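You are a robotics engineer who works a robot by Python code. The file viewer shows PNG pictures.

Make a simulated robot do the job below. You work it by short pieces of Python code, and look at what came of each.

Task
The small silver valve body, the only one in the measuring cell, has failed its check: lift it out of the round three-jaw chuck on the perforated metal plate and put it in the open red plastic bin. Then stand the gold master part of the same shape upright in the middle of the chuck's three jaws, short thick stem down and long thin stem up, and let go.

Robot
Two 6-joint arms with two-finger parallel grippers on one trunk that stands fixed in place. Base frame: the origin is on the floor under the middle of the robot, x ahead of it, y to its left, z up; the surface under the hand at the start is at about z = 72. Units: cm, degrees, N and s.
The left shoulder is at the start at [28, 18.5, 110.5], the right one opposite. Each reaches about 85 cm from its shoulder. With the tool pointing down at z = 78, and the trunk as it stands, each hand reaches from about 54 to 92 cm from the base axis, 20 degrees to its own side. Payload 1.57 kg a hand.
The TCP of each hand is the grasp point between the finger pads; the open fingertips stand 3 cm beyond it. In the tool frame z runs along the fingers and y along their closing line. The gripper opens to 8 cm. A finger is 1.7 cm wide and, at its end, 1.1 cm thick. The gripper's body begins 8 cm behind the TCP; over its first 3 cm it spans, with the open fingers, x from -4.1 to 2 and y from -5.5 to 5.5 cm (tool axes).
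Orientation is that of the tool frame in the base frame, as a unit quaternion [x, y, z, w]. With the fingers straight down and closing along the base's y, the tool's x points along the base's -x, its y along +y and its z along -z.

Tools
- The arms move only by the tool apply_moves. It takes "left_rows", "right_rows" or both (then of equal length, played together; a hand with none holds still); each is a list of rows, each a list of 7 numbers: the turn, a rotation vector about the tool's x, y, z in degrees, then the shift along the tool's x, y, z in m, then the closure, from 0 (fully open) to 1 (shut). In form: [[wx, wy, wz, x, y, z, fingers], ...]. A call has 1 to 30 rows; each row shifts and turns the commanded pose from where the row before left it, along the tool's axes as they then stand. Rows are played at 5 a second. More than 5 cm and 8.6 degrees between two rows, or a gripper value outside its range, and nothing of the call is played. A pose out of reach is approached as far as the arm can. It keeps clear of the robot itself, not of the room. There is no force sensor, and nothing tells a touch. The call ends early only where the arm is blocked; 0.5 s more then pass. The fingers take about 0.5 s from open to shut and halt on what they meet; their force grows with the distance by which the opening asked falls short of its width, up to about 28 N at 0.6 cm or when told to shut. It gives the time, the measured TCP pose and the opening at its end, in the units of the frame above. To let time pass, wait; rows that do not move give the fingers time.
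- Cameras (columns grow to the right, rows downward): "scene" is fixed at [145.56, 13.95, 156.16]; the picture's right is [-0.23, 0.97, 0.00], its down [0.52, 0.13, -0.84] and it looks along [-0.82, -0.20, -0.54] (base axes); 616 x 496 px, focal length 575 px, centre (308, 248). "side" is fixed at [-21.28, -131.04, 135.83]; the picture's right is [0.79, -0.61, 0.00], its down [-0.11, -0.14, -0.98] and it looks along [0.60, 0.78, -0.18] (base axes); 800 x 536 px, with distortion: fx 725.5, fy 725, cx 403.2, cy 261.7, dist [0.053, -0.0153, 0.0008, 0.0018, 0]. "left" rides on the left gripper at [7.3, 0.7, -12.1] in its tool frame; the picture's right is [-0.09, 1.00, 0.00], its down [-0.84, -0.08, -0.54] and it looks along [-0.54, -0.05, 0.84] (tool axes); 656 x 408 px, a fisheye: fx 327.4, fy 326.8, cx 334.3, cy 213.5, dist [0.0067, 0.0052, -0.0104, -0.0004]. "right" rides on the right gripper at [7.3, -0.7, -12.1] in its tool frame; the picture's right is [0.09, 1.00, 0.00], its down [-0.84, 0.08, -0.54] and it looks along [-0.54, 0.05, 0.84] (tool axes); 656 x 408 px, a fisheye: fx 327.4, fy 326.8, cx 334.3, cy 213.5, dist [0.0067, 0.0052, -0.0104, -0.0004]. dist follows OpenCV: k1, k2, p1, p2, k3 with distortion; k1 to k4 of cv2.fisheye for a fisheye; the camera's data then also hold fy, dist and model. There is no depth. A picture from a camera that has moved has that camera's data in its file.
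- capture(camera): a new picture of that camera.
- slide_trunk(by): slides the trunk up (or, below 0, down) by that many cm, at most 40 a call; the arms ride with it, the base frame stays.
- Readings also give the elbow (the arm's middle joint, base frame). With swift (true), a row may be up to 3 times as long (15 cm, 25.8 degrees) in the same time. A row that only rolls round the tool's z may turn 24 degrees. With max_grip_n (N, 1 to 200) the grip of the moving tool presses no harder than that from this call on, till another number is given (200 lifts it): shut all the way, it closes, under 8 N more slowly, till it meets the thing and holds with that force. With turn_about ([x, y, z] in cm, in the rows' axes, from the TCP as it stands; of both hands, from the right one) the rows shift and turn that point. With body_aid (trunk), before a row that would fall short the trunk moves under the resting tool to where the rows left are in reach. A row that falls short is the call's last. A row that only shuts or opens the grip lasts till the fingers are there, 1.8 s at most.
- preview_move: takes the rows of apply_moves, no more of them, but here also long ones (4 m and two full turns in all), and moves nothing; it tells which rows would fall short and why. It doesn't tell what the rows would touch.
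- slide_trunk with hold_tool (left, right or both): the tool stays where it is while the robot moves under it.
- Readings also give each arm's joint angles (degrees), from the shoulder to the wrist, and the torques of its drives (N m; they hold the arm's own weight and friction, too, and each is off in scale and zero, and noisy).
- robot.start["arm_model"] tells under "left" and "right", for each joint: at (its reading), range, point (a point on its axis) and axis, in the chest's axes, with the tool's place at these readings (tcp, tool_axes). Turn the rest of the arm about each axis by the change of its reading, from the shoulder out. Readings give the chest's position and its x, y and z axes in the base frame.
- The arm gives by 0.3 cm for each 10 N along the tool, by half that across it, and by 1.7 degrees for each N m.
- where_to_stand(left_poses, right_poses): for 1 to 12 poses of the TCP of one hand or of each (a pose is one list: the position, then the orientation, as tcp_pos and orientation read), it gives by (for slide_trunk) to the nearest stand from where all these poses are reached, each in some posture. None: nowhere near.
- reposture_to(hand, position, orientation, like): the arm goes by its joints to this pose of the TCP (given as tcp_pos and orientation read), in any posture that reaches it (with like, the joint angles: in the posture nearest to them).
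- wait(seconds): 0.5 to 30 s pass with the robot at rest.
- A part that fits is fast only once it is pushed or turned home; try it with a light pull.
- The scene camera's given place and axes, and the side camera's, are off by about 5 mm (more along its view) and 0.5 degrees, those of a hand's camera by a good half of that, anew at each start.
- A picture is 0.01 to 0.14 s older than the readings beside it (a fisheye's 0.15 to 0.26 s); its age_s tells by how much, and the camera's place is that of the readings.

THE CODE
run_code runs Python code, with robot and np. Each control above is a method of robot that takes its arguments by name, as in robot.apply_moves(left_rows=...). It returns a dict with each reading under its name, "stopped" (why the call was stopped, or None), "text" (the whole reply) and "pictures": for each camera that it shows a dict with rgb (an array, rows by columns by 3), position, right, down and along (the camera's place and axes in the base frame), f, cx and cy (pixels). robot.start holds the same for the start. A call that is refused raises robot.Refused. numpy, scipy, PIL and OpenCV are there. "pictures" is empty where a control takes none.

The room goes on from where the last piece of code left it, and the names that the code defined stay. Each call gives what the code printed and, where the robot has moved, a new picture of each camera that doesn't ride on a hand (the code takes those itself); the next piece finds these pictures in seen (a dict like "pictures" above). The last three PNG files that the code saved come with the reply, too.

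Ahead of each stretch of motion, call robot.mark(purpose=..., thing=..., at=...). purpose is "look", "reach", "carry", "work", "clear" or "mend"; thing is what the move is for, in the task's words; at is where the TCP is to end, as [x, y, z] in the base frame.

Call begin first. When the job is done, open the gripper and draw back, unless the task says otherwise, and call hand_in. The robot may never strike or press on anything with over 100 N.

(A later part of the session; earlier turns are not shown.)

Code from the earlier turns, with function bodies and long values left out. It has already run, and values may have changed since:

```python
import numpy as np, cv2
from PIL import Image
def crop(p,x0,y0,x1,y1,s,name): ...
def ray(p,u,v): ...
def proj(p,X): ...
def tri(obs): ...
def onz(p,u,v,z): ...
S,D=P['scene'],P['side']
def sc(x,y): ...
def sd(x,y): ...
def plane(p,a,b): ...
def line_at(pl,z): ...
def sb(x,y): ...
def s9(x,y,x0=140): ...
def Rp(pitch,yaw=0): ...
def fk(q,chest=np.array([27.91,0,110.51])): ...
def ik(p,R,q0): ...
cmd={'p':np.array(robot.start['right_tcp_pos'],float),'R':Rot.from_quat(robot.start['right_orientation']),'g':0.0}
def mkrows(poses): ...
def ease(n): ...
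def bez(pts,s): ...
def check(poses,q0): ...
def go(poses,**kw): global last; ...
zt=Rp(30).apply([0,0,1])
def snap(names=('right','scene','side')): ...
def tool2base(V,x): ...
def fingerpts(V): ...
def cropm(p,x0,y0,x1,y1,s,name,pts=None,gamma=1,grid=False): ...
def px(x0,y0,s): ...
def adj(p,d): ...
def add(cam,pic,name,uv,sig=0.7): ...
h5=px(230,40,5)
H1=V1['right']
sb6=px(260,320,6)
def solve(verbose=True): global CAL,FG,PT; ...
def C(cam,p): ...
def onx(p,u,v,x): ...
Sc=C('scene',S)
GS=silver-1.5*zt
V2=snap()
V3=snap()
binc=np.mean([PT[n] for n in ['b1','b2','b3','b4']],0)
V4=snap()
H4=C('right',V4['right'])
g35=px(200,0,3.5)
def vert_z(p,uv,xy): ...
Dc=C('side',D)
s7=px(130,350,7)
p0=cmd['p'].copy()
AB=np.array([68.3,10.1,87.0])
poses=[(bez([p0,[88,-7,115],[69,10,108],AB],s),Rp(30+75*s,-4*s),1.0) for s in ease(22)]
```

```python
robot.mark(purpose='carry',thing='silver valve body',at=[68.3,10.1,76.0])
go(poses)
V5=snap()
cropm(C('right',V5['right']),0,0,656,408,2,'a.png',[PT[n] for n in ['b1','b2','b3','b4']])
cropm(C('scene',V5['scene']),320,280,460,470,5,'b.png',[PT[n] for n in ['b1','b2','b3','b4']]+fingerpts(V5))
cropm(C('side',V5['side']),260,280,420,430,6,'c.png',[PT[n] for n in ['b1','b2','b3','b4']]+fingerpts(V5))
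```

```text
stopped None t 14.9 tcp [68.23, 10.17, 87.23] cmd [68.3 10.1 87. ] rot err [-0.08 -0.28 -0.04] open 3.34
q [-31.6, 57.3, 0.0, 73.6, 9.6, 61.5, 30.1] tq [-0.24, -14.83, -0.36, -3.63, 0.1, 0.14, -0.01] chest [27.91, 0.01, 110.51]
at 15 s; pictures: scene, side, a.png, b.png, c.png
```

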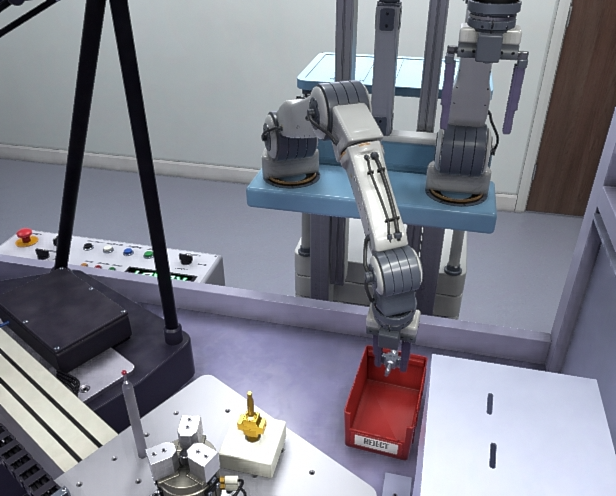

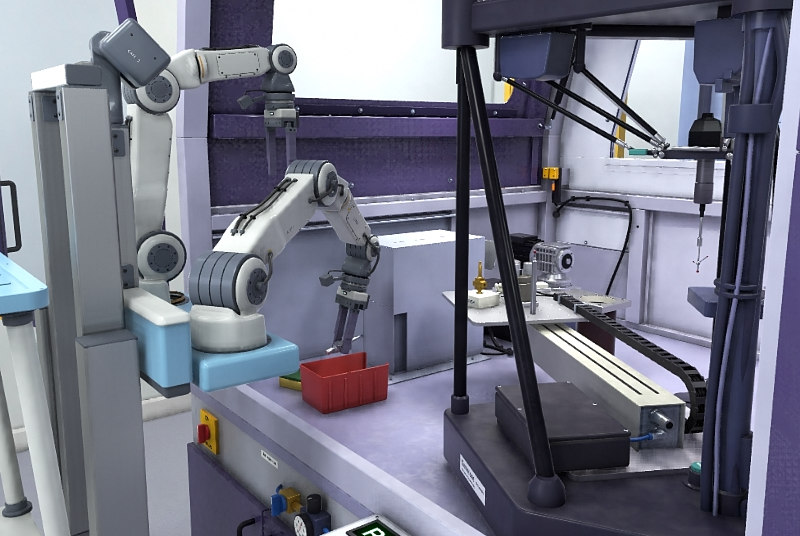

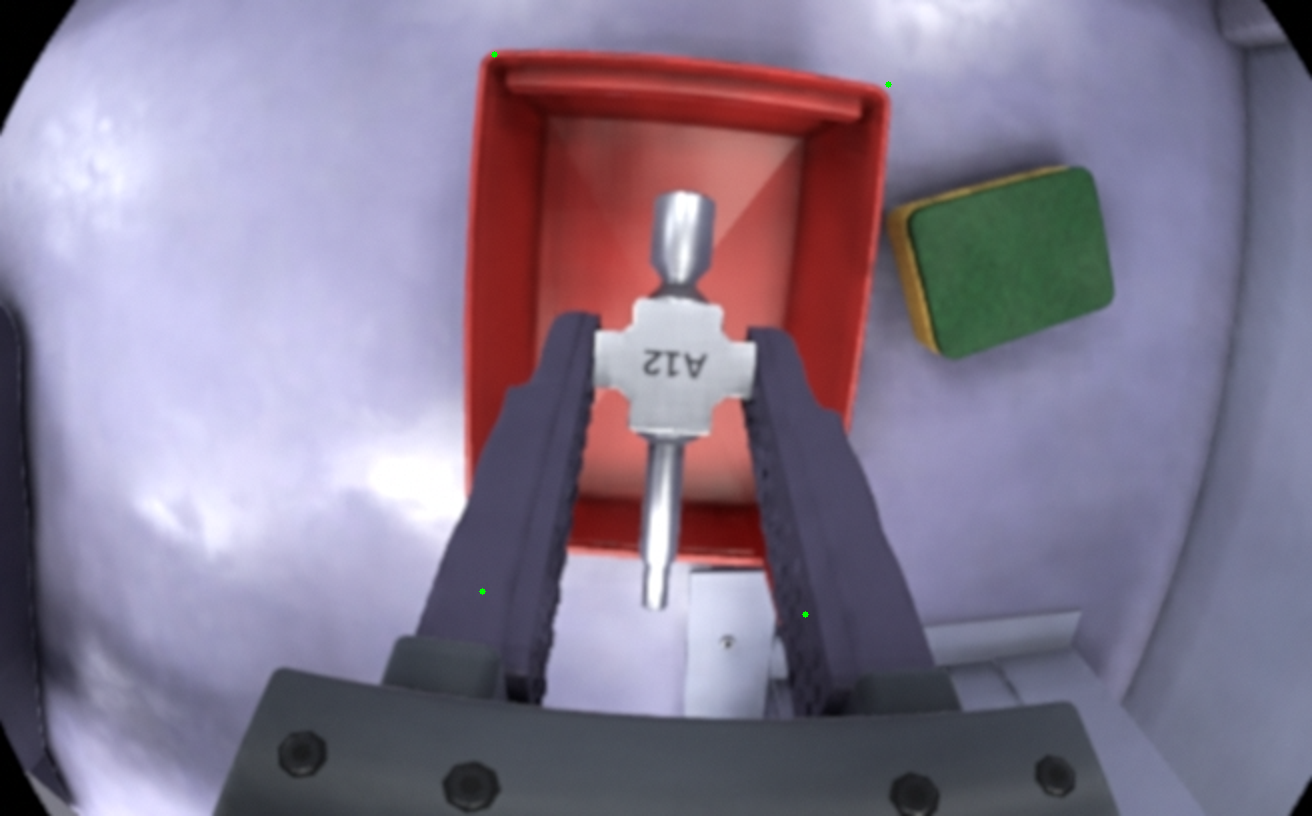

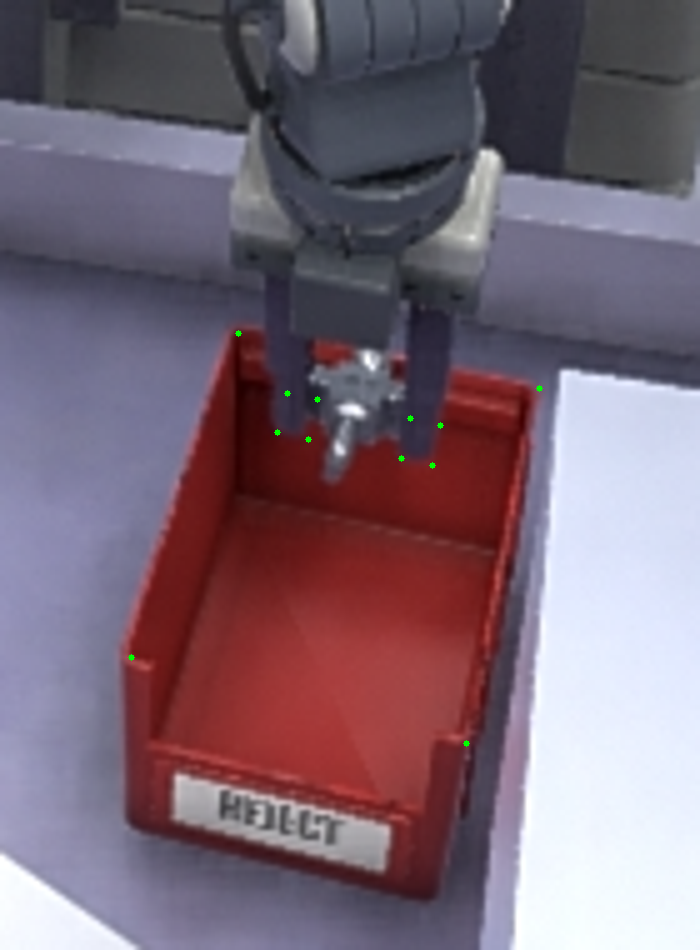

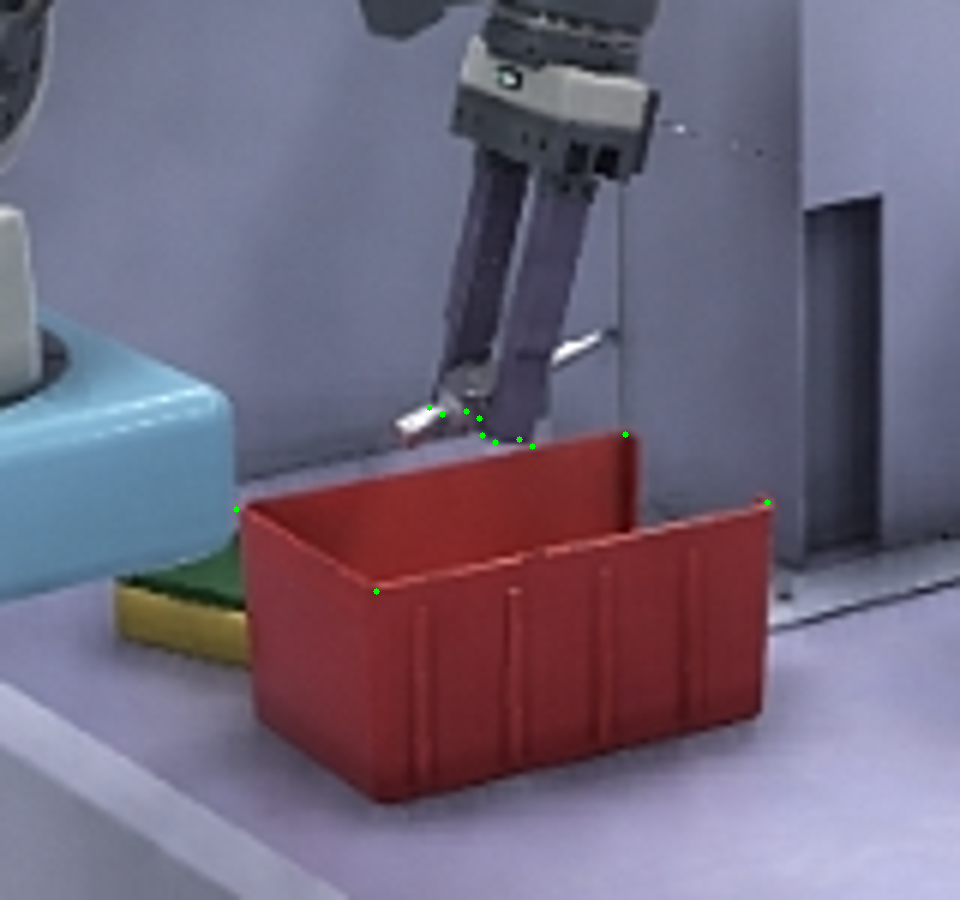

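```python
H5=C('right',V5['right']);e2=px(0,0,2);sb5=px(320,280,5)
print(tri([(H5,*e2(548,117)),(Sc,*sb5(240,497))]),tri([(H5,*e2(803,137)),(Sc,*sb5(497,550))]))
print([onz(H5,*e2(*uv),72.4) for uv in [(548,117),(803,137),(580,497),(755,505)]])
Rb=Rp(105,-4)
# part points in the tool frame
wing=np.array([106.5,-9.96,106.62]);Rg=V3['R'];pg=V3['p']
part_t=[Rg.inv().apply(wing+np.array(d)-pg) for d in [(0,0,0),(.7,0,-4.05),(0,0,5.45),(.95,0,-1.3)]]
for t in part_t+[np.array([-.85,0,3]),np.array([-4.1,0,-8])]: print(Rb.apply(t).round(2))
```

```text
(array([60.16,  5.36, 72.86]), [0.13, 0.13]) (array([60.74, 15.72, 72.84]), [0.04, 0.04])
[array([60.07,  5.15, 72.4 ]), array([60.69, 15.77, 72.4 ]), array([76.97,  6.33, 72.4 ]), array([77.32, 14.48, 72.4 ])]
[-0.49 -0.06 -1.48]
[-4.21  0.19 -3.2 ]
[ 4.77 -0.4  -0.08]
[-1.5   0.01 -2.74]
[ 0.04 -0.   -3.12]
[ 6.02 -0.42  6.67]
at 15 s; pictures: none, as the robot has not moved
```

```python
p0=cmd['p'].copy();PB=np.array([68.3,10.1,76.0])
go([(p0+(PB-p0)*s,Rb,1.0) for s in ease(8)])
robot.mark(purpose='clear',thing='silver valve body',at=[68.3,10.1,87.0])
go([(PB,Rb,0.33)])
V6=snap()
cropm(C('right',V6['right']),0,0,656,408,2,'a.png')
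```

```text
stopped None t 17.1 tcp [68.39, 10.06, 76.14] cmd [68.3 10.1 76. ] rot err [-0.18  0.07 -0.02] open 3.34
q [-31.4, 71.6, 0.0, 67.3, 10.5, 54.1, 28.3] tq [-0.39, -15.12, -0.31, -3.71, 0.1, 0.31, 0.03] chest [27.91, 0.01, 110.51]
stopped None t 18.1 tcp [68.41, 10.09, 76.18] cmd [68.3 10.1 76. ] rot err [-0.18  0.07 -0.02] open 5.31
q [-31.4, 71.6, 0.0, 67.2, 10.5, 54.2, 28.3] tq [-0.14, -14.77, -0.32, -3.56, 0.1, 0.19, -0.02] chest [27.91, 0.01, 110.51]
at 18 s; pictures: scene, side, a.png
```

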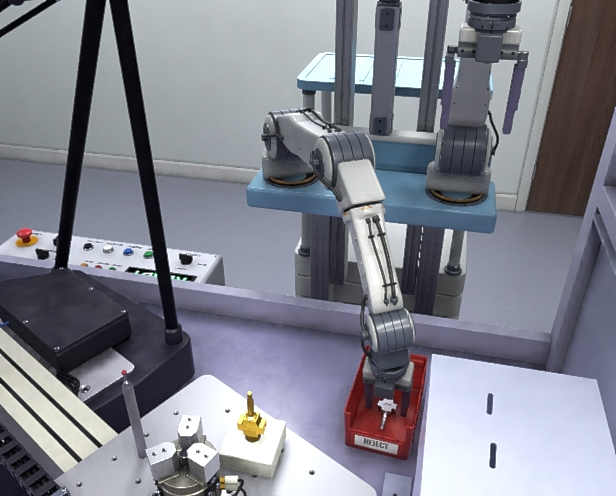

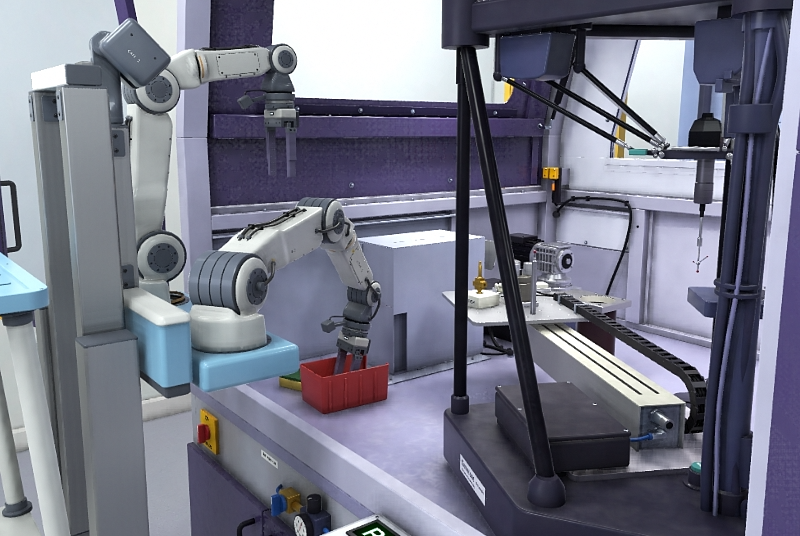

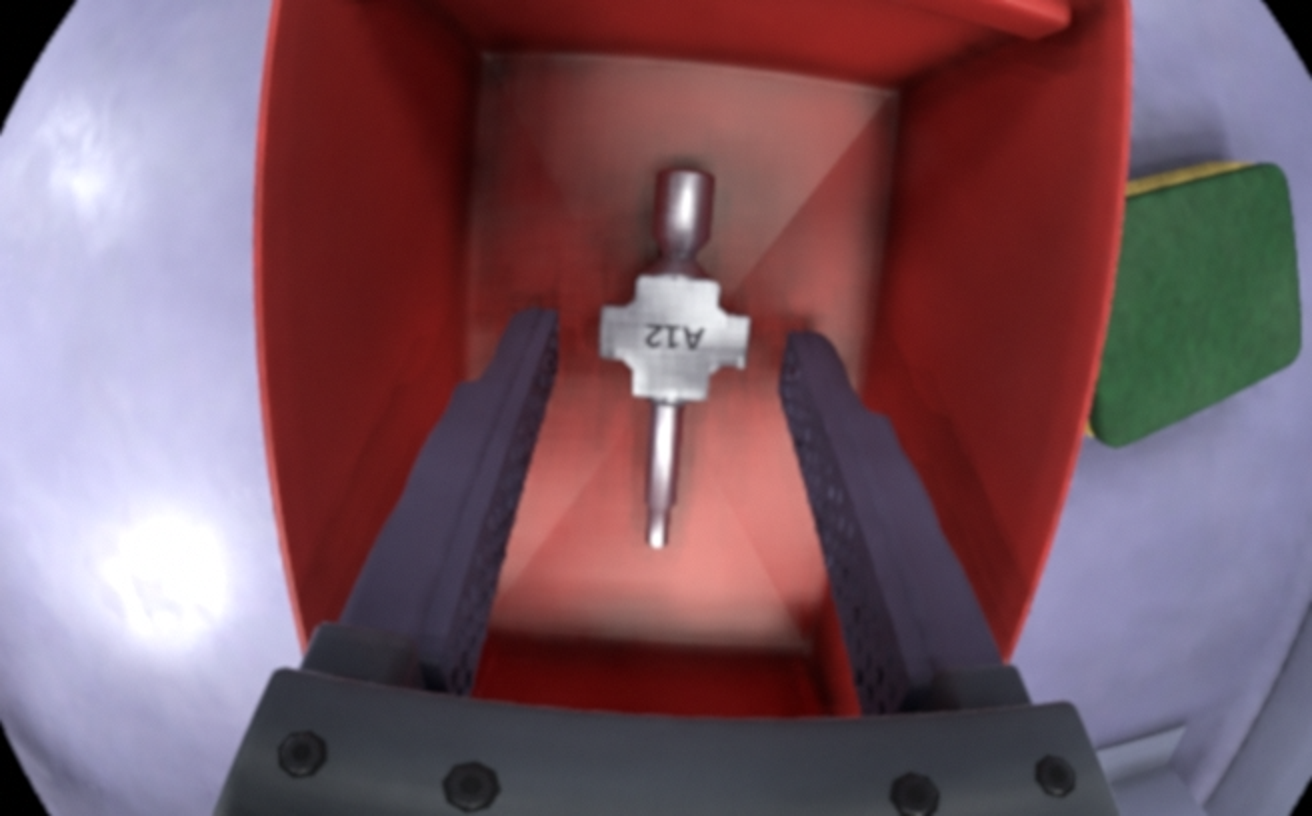

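```python
GG=GS+PT['gtip']-PT['stip'];print(GG)
preG=GG-zt*7.5
def sm(s,a,b):
    t=np.clip((s-a)/(b-a),0,1);return t*t*(3-2*t)
def ramp(s,a,b):
    t=np.clip((s-a)/(b-a),0,1);return 0.5*t+0.5*t*t*(3-2*t)
p0=cmd['p'].copy()
poses=[(bez([p0,p0+[0,0,22],preG-zt*13,preG],s),Rp(105-71*ramp(s,.1,1),-4+4*ramp(s,.1,1)),0.33) for s in ease(22)]
q=check(poses,last['right_joint angles'])
poses2=[(preG+(GG-preG)*s,Rp(34-4*s),.33) for s in ease(7)]
for p,R,g in poses2:
    q,e=ik(p,R,q);print(p.round(1),q.round(0))
print(robot.preview_move(right_rows=mkrows(poses+poses2))['text'])
```

```text
[ 96.79595072  -5.00203889 100.24205718]
[68.3 10.1 76.3] step 0.3 0.0 [-31.  71.   0.  67.  11.  54.  28.] e0.00 elb [ 55.  -2. 118.] wr [74. 10. 98.]
[68.3 10.1 77.3] step 1.0 0.0 [-31.  70.   0.  68.  11.  55.  28.] e0.00 elb [ 55.  -2. 118.] wr [74. 10. 99.]
[68.4 10.  78.9] step 1.6 0.0 [-31.  68.   0.  70.  10.  55.  28.] e0.00 elb [ 55.  -2. 120.] wr [ 74.  10. 101.]
[68.5  9.8 81.1] step 2.1 0.0 [-31.  65.   0.  71.  10.  57.  29.] e0.00 elb [ 55.  -2. 121.] wr [ 74.   9. 103.]
[68.8  9.5 83.6] step 2.6 0.9 [-31.  61.   0.  73.   9.  58.  29.] e0.00 elb [ 54.  -3. 123.] wr [ 74.   9. 105.]
[69.2  8.9 86.5] step 3.0 2.6 [-31.  57.   0.  76.   8.  57.  30.] e0.00 elb [ 53.  -4. 126.] wr [ 74.   9. 109.]
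[69.9  8.1 89.5] step 3.2 3.6 [-30.  51.   0.  80.   5.  56.  31.] e0.00 elb [ 52.  -4. 128.] wr [ 73.   8. 112.]
[70.8  7.  92.6] step 3.4 4.6 [-30.  46.   0.  83.   2.  54.  32.] e0.00 elb [ 51.  -5. 131.] wr [ 72.   7. 115.]
[72.   5.7 95.6] step 3.5 5.6 [-29.  41.   0.  87.  -2.  50.  33.] e0.00 elb [ 49.  -7. 133.] wr [ 71.   6. 118.]
[73.4  4.2 98.3] step 3.4 6.4 [-28.  36.   0.  90.  -6.  46.  35.] e0.00 elb [ 47.  -8. 135.] wr [ 70.   4. 121.]
[ 75.1   2.5 100.7] step 3.3 6.9 [-27.  32.   0.  93. -12.  41.  37.] e0.00 elb [ 46.  -9. 136.] wr [ 69.   3. 122.]
[ 76.9   0.9 102.6] step 3.1 7.0 [-26.  29.   0.  96. -18.  36.  41.] e0.00 elb [ 45. -10. 137.] wr [ 68.   1. 123.]
[ 78.8  -0.6 104.1] step 2.9 6.8 [-25.  27.   0.  99. -26.  29.  46.] e0.00 elb [ 45. -11. 138.] wr [ 68.  -0. 124.]
[ 80.8  -1.9 105.1] step 2.6 6.3 [-23.  27.   0. 101. -37.  24.  54.] e0.00 elb [ 44. -11. 138.] wr [ 68.  -2. 123.]
[ 82.7  -3.  105.6] step 2.3 5.5 [-21.  27.   0. 102. -51.  19.  67.] e0.00 elb [ 45. -12. 138.] wr [ 68.  -3. 123.]
[ 84.6  -3.8 105.7] step 2.0 4.6 [-20.  28.   0. 102. -70.  16.  84.] e0.00 elb [ 46. -12. 138.] wr [ 68.  -4. 121.]
[ 86.2  -4.4 105.5] step 1.8 3.6 [-19.  30.   0. 102. -90.  15. 102.] e0.00 elb [ 46. -12. 137.] wr [ 69.  -4. 120.]
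[ 87.6  -4.7 105.2] step 1.5 2.7 [ -18.   32.    0.  101. -105.   15.  117.] e0.00 elb [ 47. -12. 136.] wr [ 70.  -5. 119.]
[ 88.8  -4.9 104.8] step 1.2 1.9 [ -18.   34.    0.  100. -114.   16.  126.] e0.00 elb [ 48. -12. 136.] wr [ 71.  -5. 118.]
[ 89.6  -5.  104.4] step 0.9 1.2 [ -17.   36.    0.   99. -120.   16.  131.] e0.00 elb [ 49. -12. 135.] wr [ 71.  -5. 117.]
[ 90.1  -5.  104.1] step 0.6 0.6 [ -17.   37.    0.   98. -123.   17.  134.] e0.00 elb [ 49. -12. 135.] wr [ 72.  -5. 117.]
[ 90.3  -5.  104. ] step 0.2 0.2 [ -17.   37.    0.   98. -124.   17.  135.] e0.00 elb [ 50. -12. 135.] wr [ 72.  -5. 117.]
[ 90.6  -5.  103.8] [ -17.   38.    0.   97. -124.   17.  135.]
[ 91.5  -5.  103.3] [ -17.   39.    0.   95. -126.   17.  137.]
[ 92.8  -5.  102.5] [ -16.   42.    0.   93. -128.   18.  138.]
[ 94.3  -5.  101.7] [ -16.   45.    0.   89. -130.   18.  140.]
[ 95.6  -5.  100.9] [ -16.   48.    0.   86. -131.   18.  141.]
[ 96.5  -5.  100.4] [ -15.   50.    0.   84. -132.   18.  141.]
[ 96.8  -5.  100.2] [ -15.   50.    0.   83. -132.   18.  141.]
every row is in reach
at 18 s; pictures: scene, side
```

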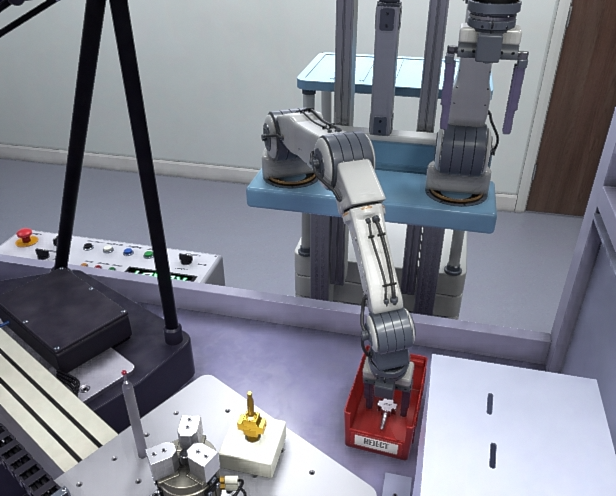

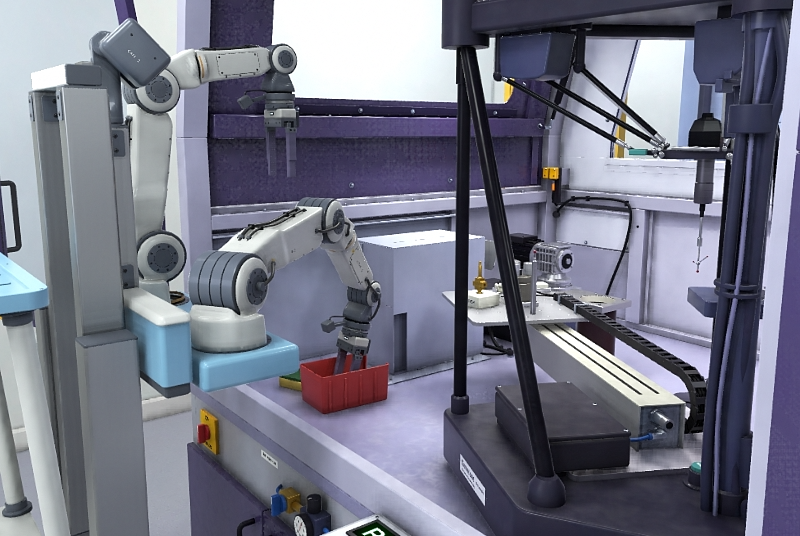

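```python
robot.mark(purpose='reach',thing='gold master part',at=[float(v) for v in GG.round(1)])
go(poses)
V7=snap()
gw=PT['gtip']+[-.95,0,-5.45]
cropm(C('right',V7['right']),200,20,480,300,4,'a.png',[PT['gtip'],gw+[0,1.67,.55],gw+[0,-1.67,.55],gw+[0,1.67,-.55],gw+[0,-1.67,-.55],PT['cN2'],PT['cL1'],PT['cR1']])
cropm(C('scene',V7['scene']),130,350,310,496,6,'b.png',[PT['gtip']]+fingerpts(V7))
```

```text
stopped None t 23.0 tcp [90.32, -4.98, 104.11] cmd [ 90.3   -5.   103.99] rot err [ 0.05 -0.05  0.15] open 5.31
q [-17.1, 36.7, 0.0, 98.2, -123.7, 17.1, 134.7] tq [-0.22, -12.27, -0.26, -4.24, -0.33, 0.63, 0.02] chest [27.91, 0.01, 110.51]
at 23 s; pictures: scene, side, a.png, b.png
```

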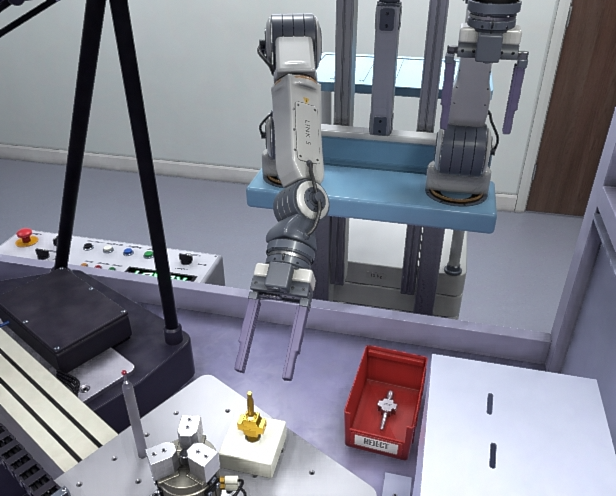

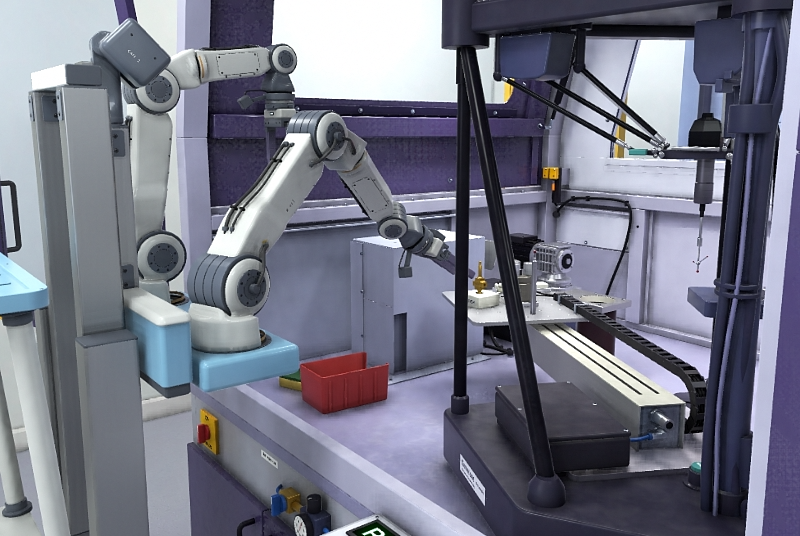

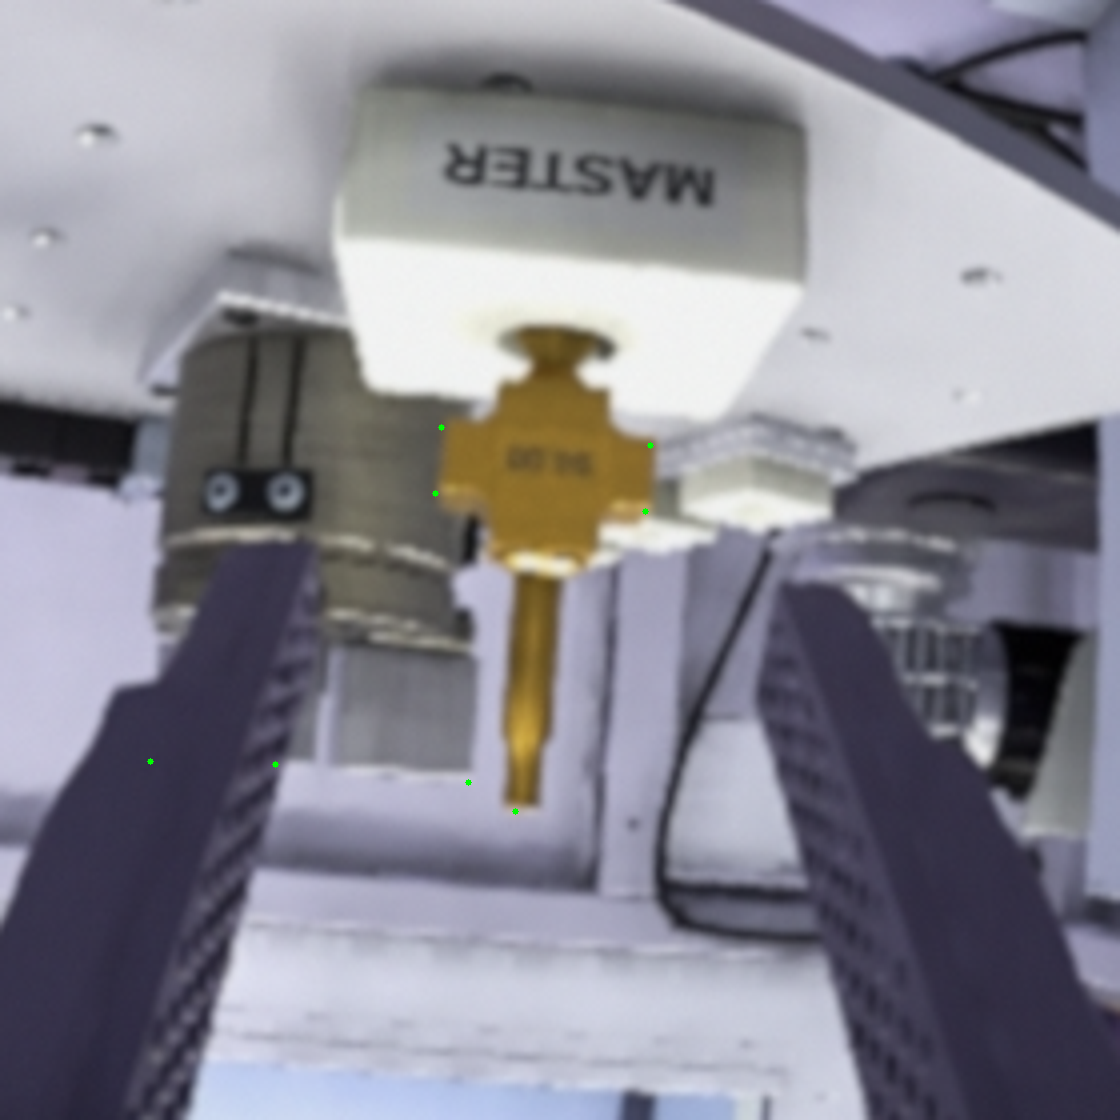

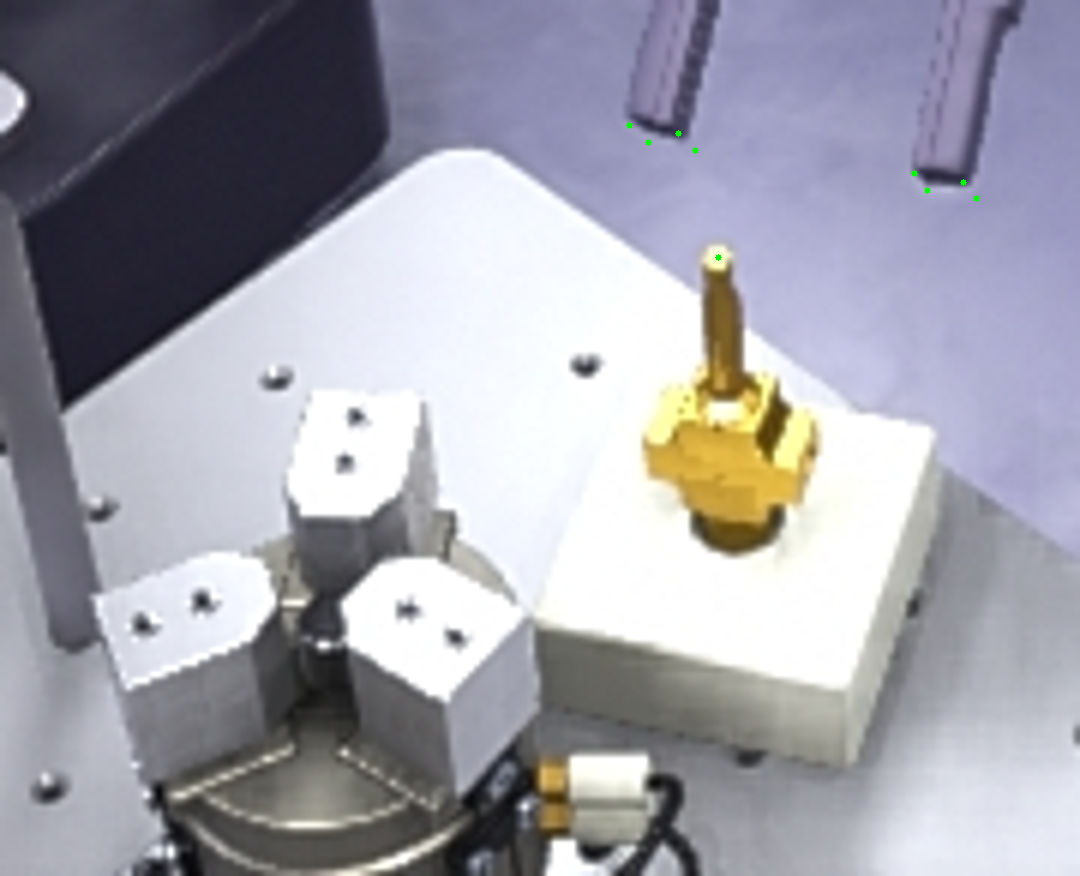

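```python
k4=px(200,20,4);m4=px(200,60,4)
add('right',V7['right'],'gtip',k4(522,805),.5);add('right',V7['right'],'cL1',k4(472,781),.8)
for n,uv in dict(stip=(512,977),hRi=(420,313),hRo=(360,317),hLi=(730,327),hLo=(806,338),cN2=(636,206)).items(): add('right',V2['right'],n,m4(*uv),.7)
for n,uv in dict(hRi=(400,170),hRo=(348,186),hLi=(661,174),hLo=(727,195),cR1=(270,174),cL1=(805,184),cR2=(368,217),cL2=(722,226),hNi=(502,50)).items(): add('right',V4['right'],n,g35(*uv),.7)
s6=px(130,350,6)
add('scene',S,'hNi',s6(345,462),.5);add('scene',S,'hNo',s6(357,416),.5)
add('right',H1,'hNi',h5(462,266));add('right',H1,'hNo',h5(449,230));add('right',V2['right'],'hNi',m4(533,257));add('right',V2['right'],'hNo',m4(514,228))
solve()
print('chuck centre',np.mean([PT[n] for n in ['hRi','hLi','hNi']],0).round(2),np.mean([PT[n] for n in ['hRo','hLo','hNo']],0).round(2))
H7=C('right',V7['right'])
print([onx(H7,*k4(*uv),PT['gtip'][0]-.95) for uv in [(443,418),(438,485),(656,438),(652,505)]])
H2=C('right',V2['right'])
print([onx(H2,*m4(*uv),PT['stip'][0]-.95) for uv in [(397,425),(390,528),(705,447),(700,552)]])
```

```text
scene [-0.18 -0.91  0.5   0.16  0.08  0.22]
side [ 0.27  0.2   0.03 -0.04 -0.17 -0.13]
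right [ 0.02 -0.05  0.89 -0.02  0.11  0.22]
left [-0.01  0.11  0.39 -0.23  0.04  0.1 ]
fg [ 0.15 -0.02 -0.08] cost 23.660125451862427 175
b1 [59.52  4.96 80.54] [0.3  0.26 0.36]
b2 [60.06 16.62 80.59] [0.31 0.26 0.37]
b3 [76.95  3.85 80.86] [0.28 0.24 0.31]
b4 [77.89 15.28 80.69] [0.29 0.24 0.33]
cL1 [106.93  -5.8  104.31] [0.14 0.04 0.1 ]
cL2 [108.88  -6.55 104.31] [0.14 0.05 0.1 ]
cN2 [102.5   -9.59 104.3 ] [0.13 0.04 0.1 ]
cR1 [108.34 -13.6  104.36] [0.13 0.05 0.1 ]
cR2 [109.99 -12.17 104.32] [0.14 0.05 0.1 ]
gtip [ 98.25  -4.93 104.77] [0.13 0.04 0.1 ]
hLi [107.26  -7.88 104.36] [0.14 0.04 0.1 ]
hLo [107.65  -6.83 104.35] [0.14 0.04 0.1 ]
hNi [104.38 -10.37 104.37] [0.13 0.04 0.1 ]
hNo [103.33 -10.58 104.38] [0.13 0.04 0.1 ]
hRi [107.98 -11.62 104.38] [0.13 0.04 0.1 ]
hRo [108.68 -12.44 104.37] [0.13 0.04 0.1 ]
ruby [101.93 -18.92 108.65] [0.12 0.05 0.11]
stip [106.52  -9.95 112.12] [0.13 0.04 0.1 ]
  res ('scene', 'gtip') [0.1 1.6]
  res ('right', 'stip') [-0.2  1.6]
  res ('right', 'cL2') [ 1.7 -0.1]
  res ('right', 'stip') [ 0.2 -2. ]
chuck centre [106.54  -9.96 104.37] [106.55  -9.95 104.37]
[array([97.3 , -6.65, 98.68]), array([97.3 , -6.63, 99.79]), array([97.3 , -3.23, 98.71]), array([97.3 , -3.23, 99.83])]
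[array([105.57, -11.63, 106.02]), array([105.57, -11.62, 107.1 ]), array([105.57,  -8.38, 106.  ]), array([105.57,  -8.35, 107.11])]
at 23 s; pictures: none, as the robot has not moved
```

```python
GG=np.array([96.88,-4.89,100.08])
robot.mark(purpose='reach',thing='gold master part',at=[float(v) for v in GG.round(1)])
p0=cmd['p'].copy()
go([(p0+(GG-p0)*s,Rp(34-4*s),.33) for s in ease(8)])
V8=snap()
def pair(a,b,box,s,name):
    x0,y0,x1,y1=box
    ims=[np.array(Image.fromarray(p['rgb']).crop(box).resize((int((x1-x0)*s),int((y1-y0)*s)),Image.BICUBIC)) for p in (a,b)]
    Image.fromarray(np.hstack(ims)).save(name)
pair(V2['right'],V8['right'],(260,100,420,320),5,'a.png')
cropm(C('scene',V8['scene']),190,360,310,496,7,'b.png')
```

```text
stopped None t 25.0 tcp [96.93, -4.94, 100.25] cmd [ 96.88  -4.89 100.08] rot err [-0.1   0.1  -0.06] open 5.31
q [-15.4, 50.2, 0.0, 82.8, -131.1, 17.8, 140.3] tq [0.19, -14.25, -0.25, -4.69, -0.32, 0.72, 0.01] chest [27.91, 0.01, 110.51]
at 25 s; pictures: scene, side, a.png, b.png
```

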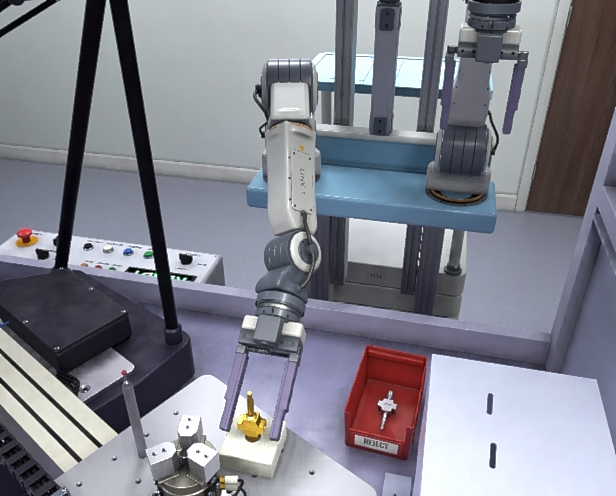

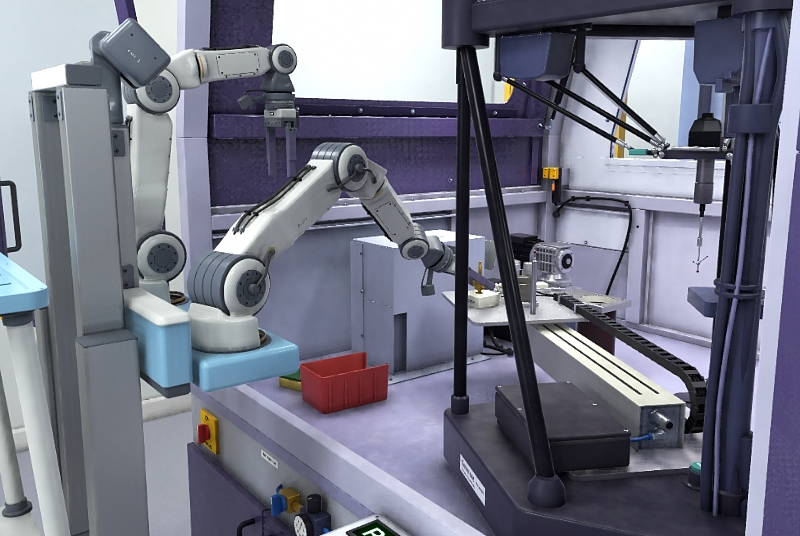

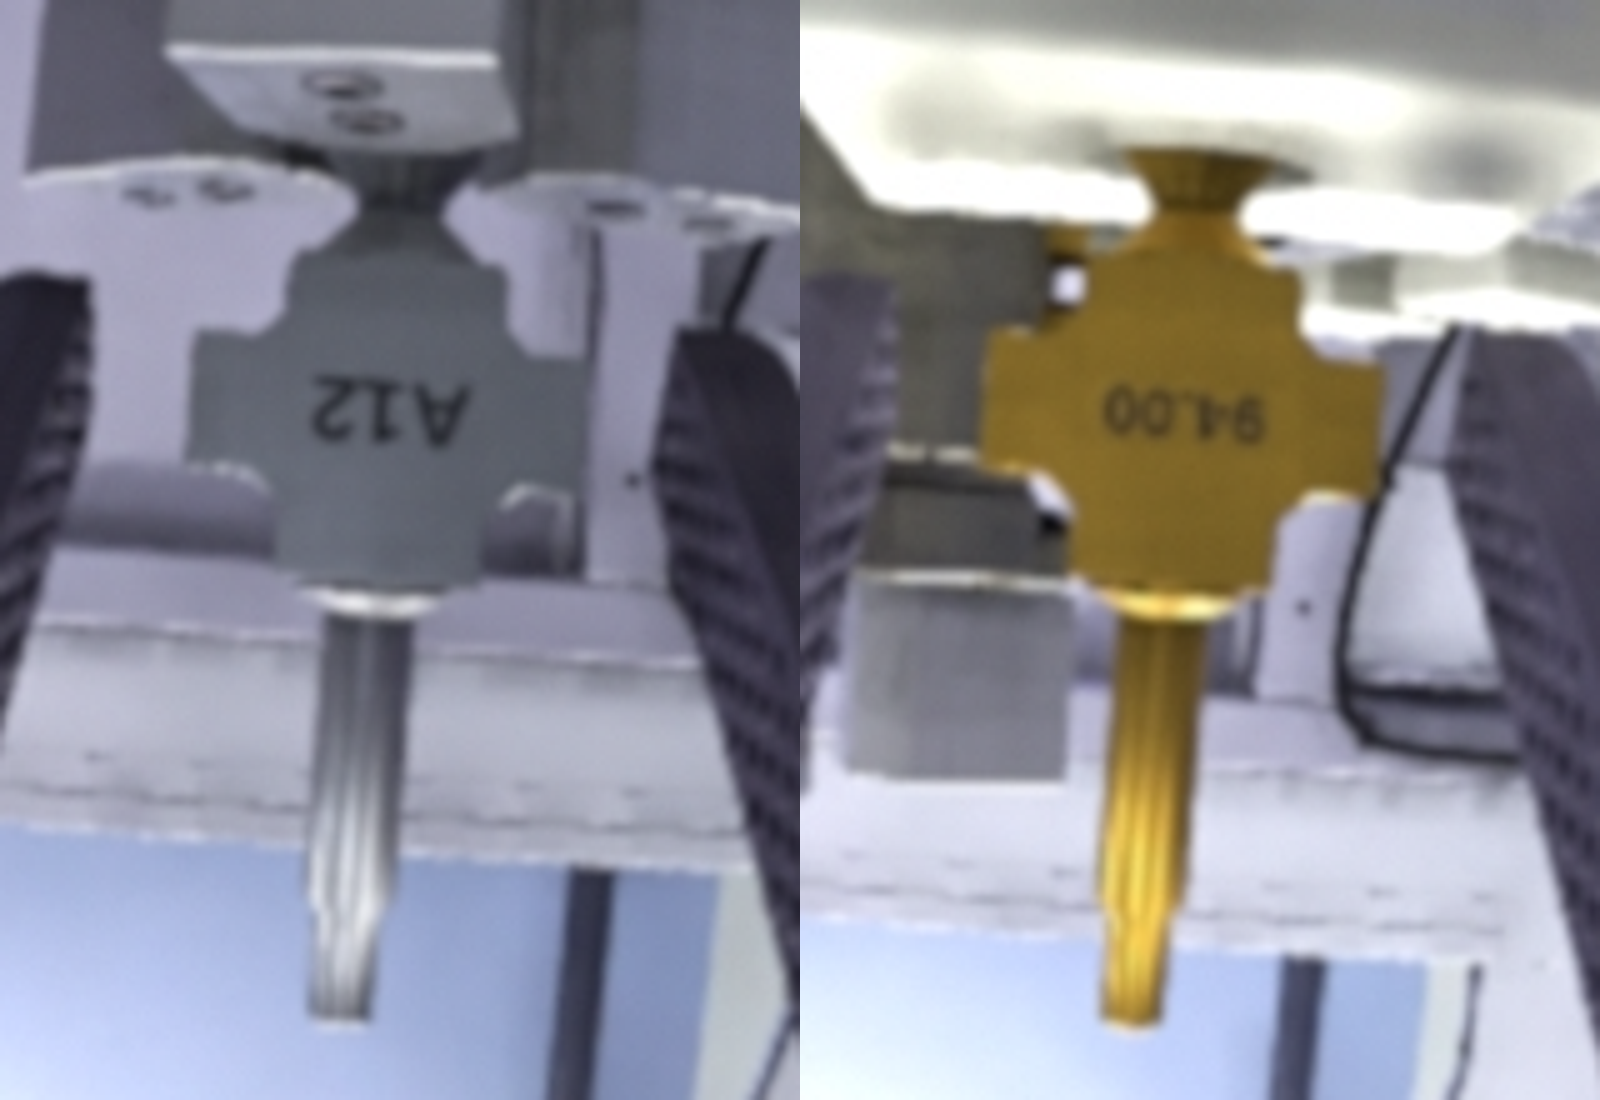

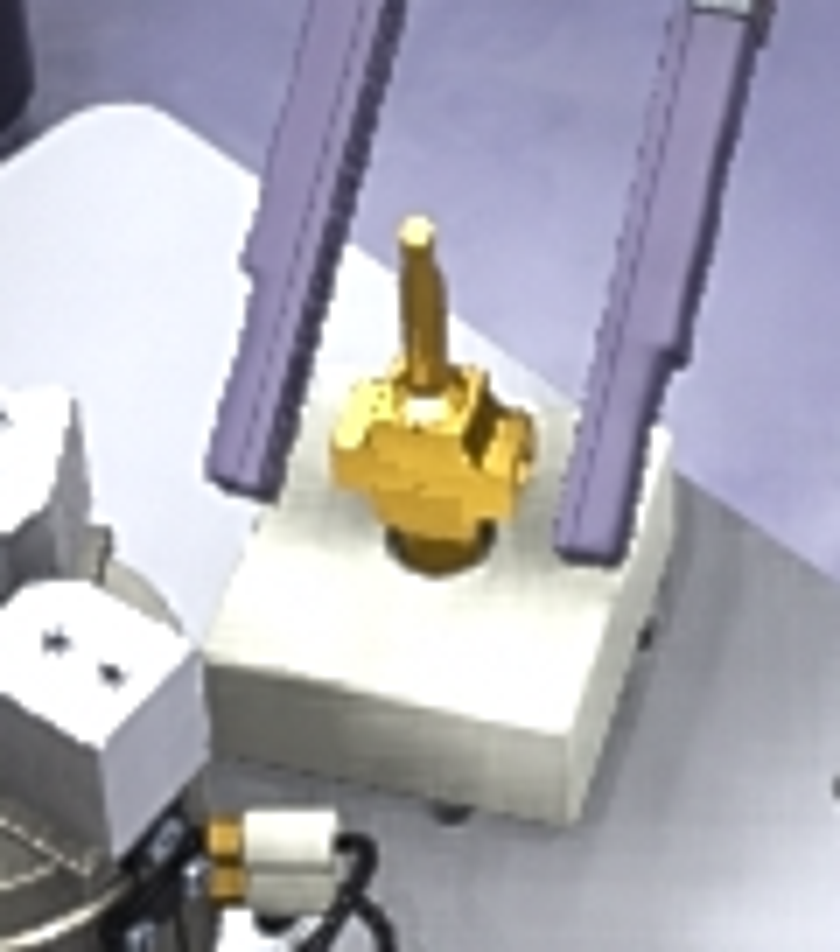

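```python
go([(cmd['p'],cmd['R'],1.0)],max_grip_n=20)
V9=snap()
pair(V3['right'],V9['right'],(260,100,420,320),5,'a.png')
cropm(C('scene',V9['scene']),190,360,310,496,7,'b.png')
```

```text
stopped None t 26.0 tcp [96.96, -4.94, 100.24] cmd [ 96.88  -4.89 100.08] rot err [-0.04  0.1  -0.16] open 3.3
q [-15.4, 50.3, 0.0, 82.7, -131.1, 17.9, 140.4] tq [-0.2, -14.19, -0.28, -4.34, -0.23, 0.58, -0.02] chest [27.91, 0.01, 110.51]
at 26 s; pictures: scene, side, a.png, b.png
```

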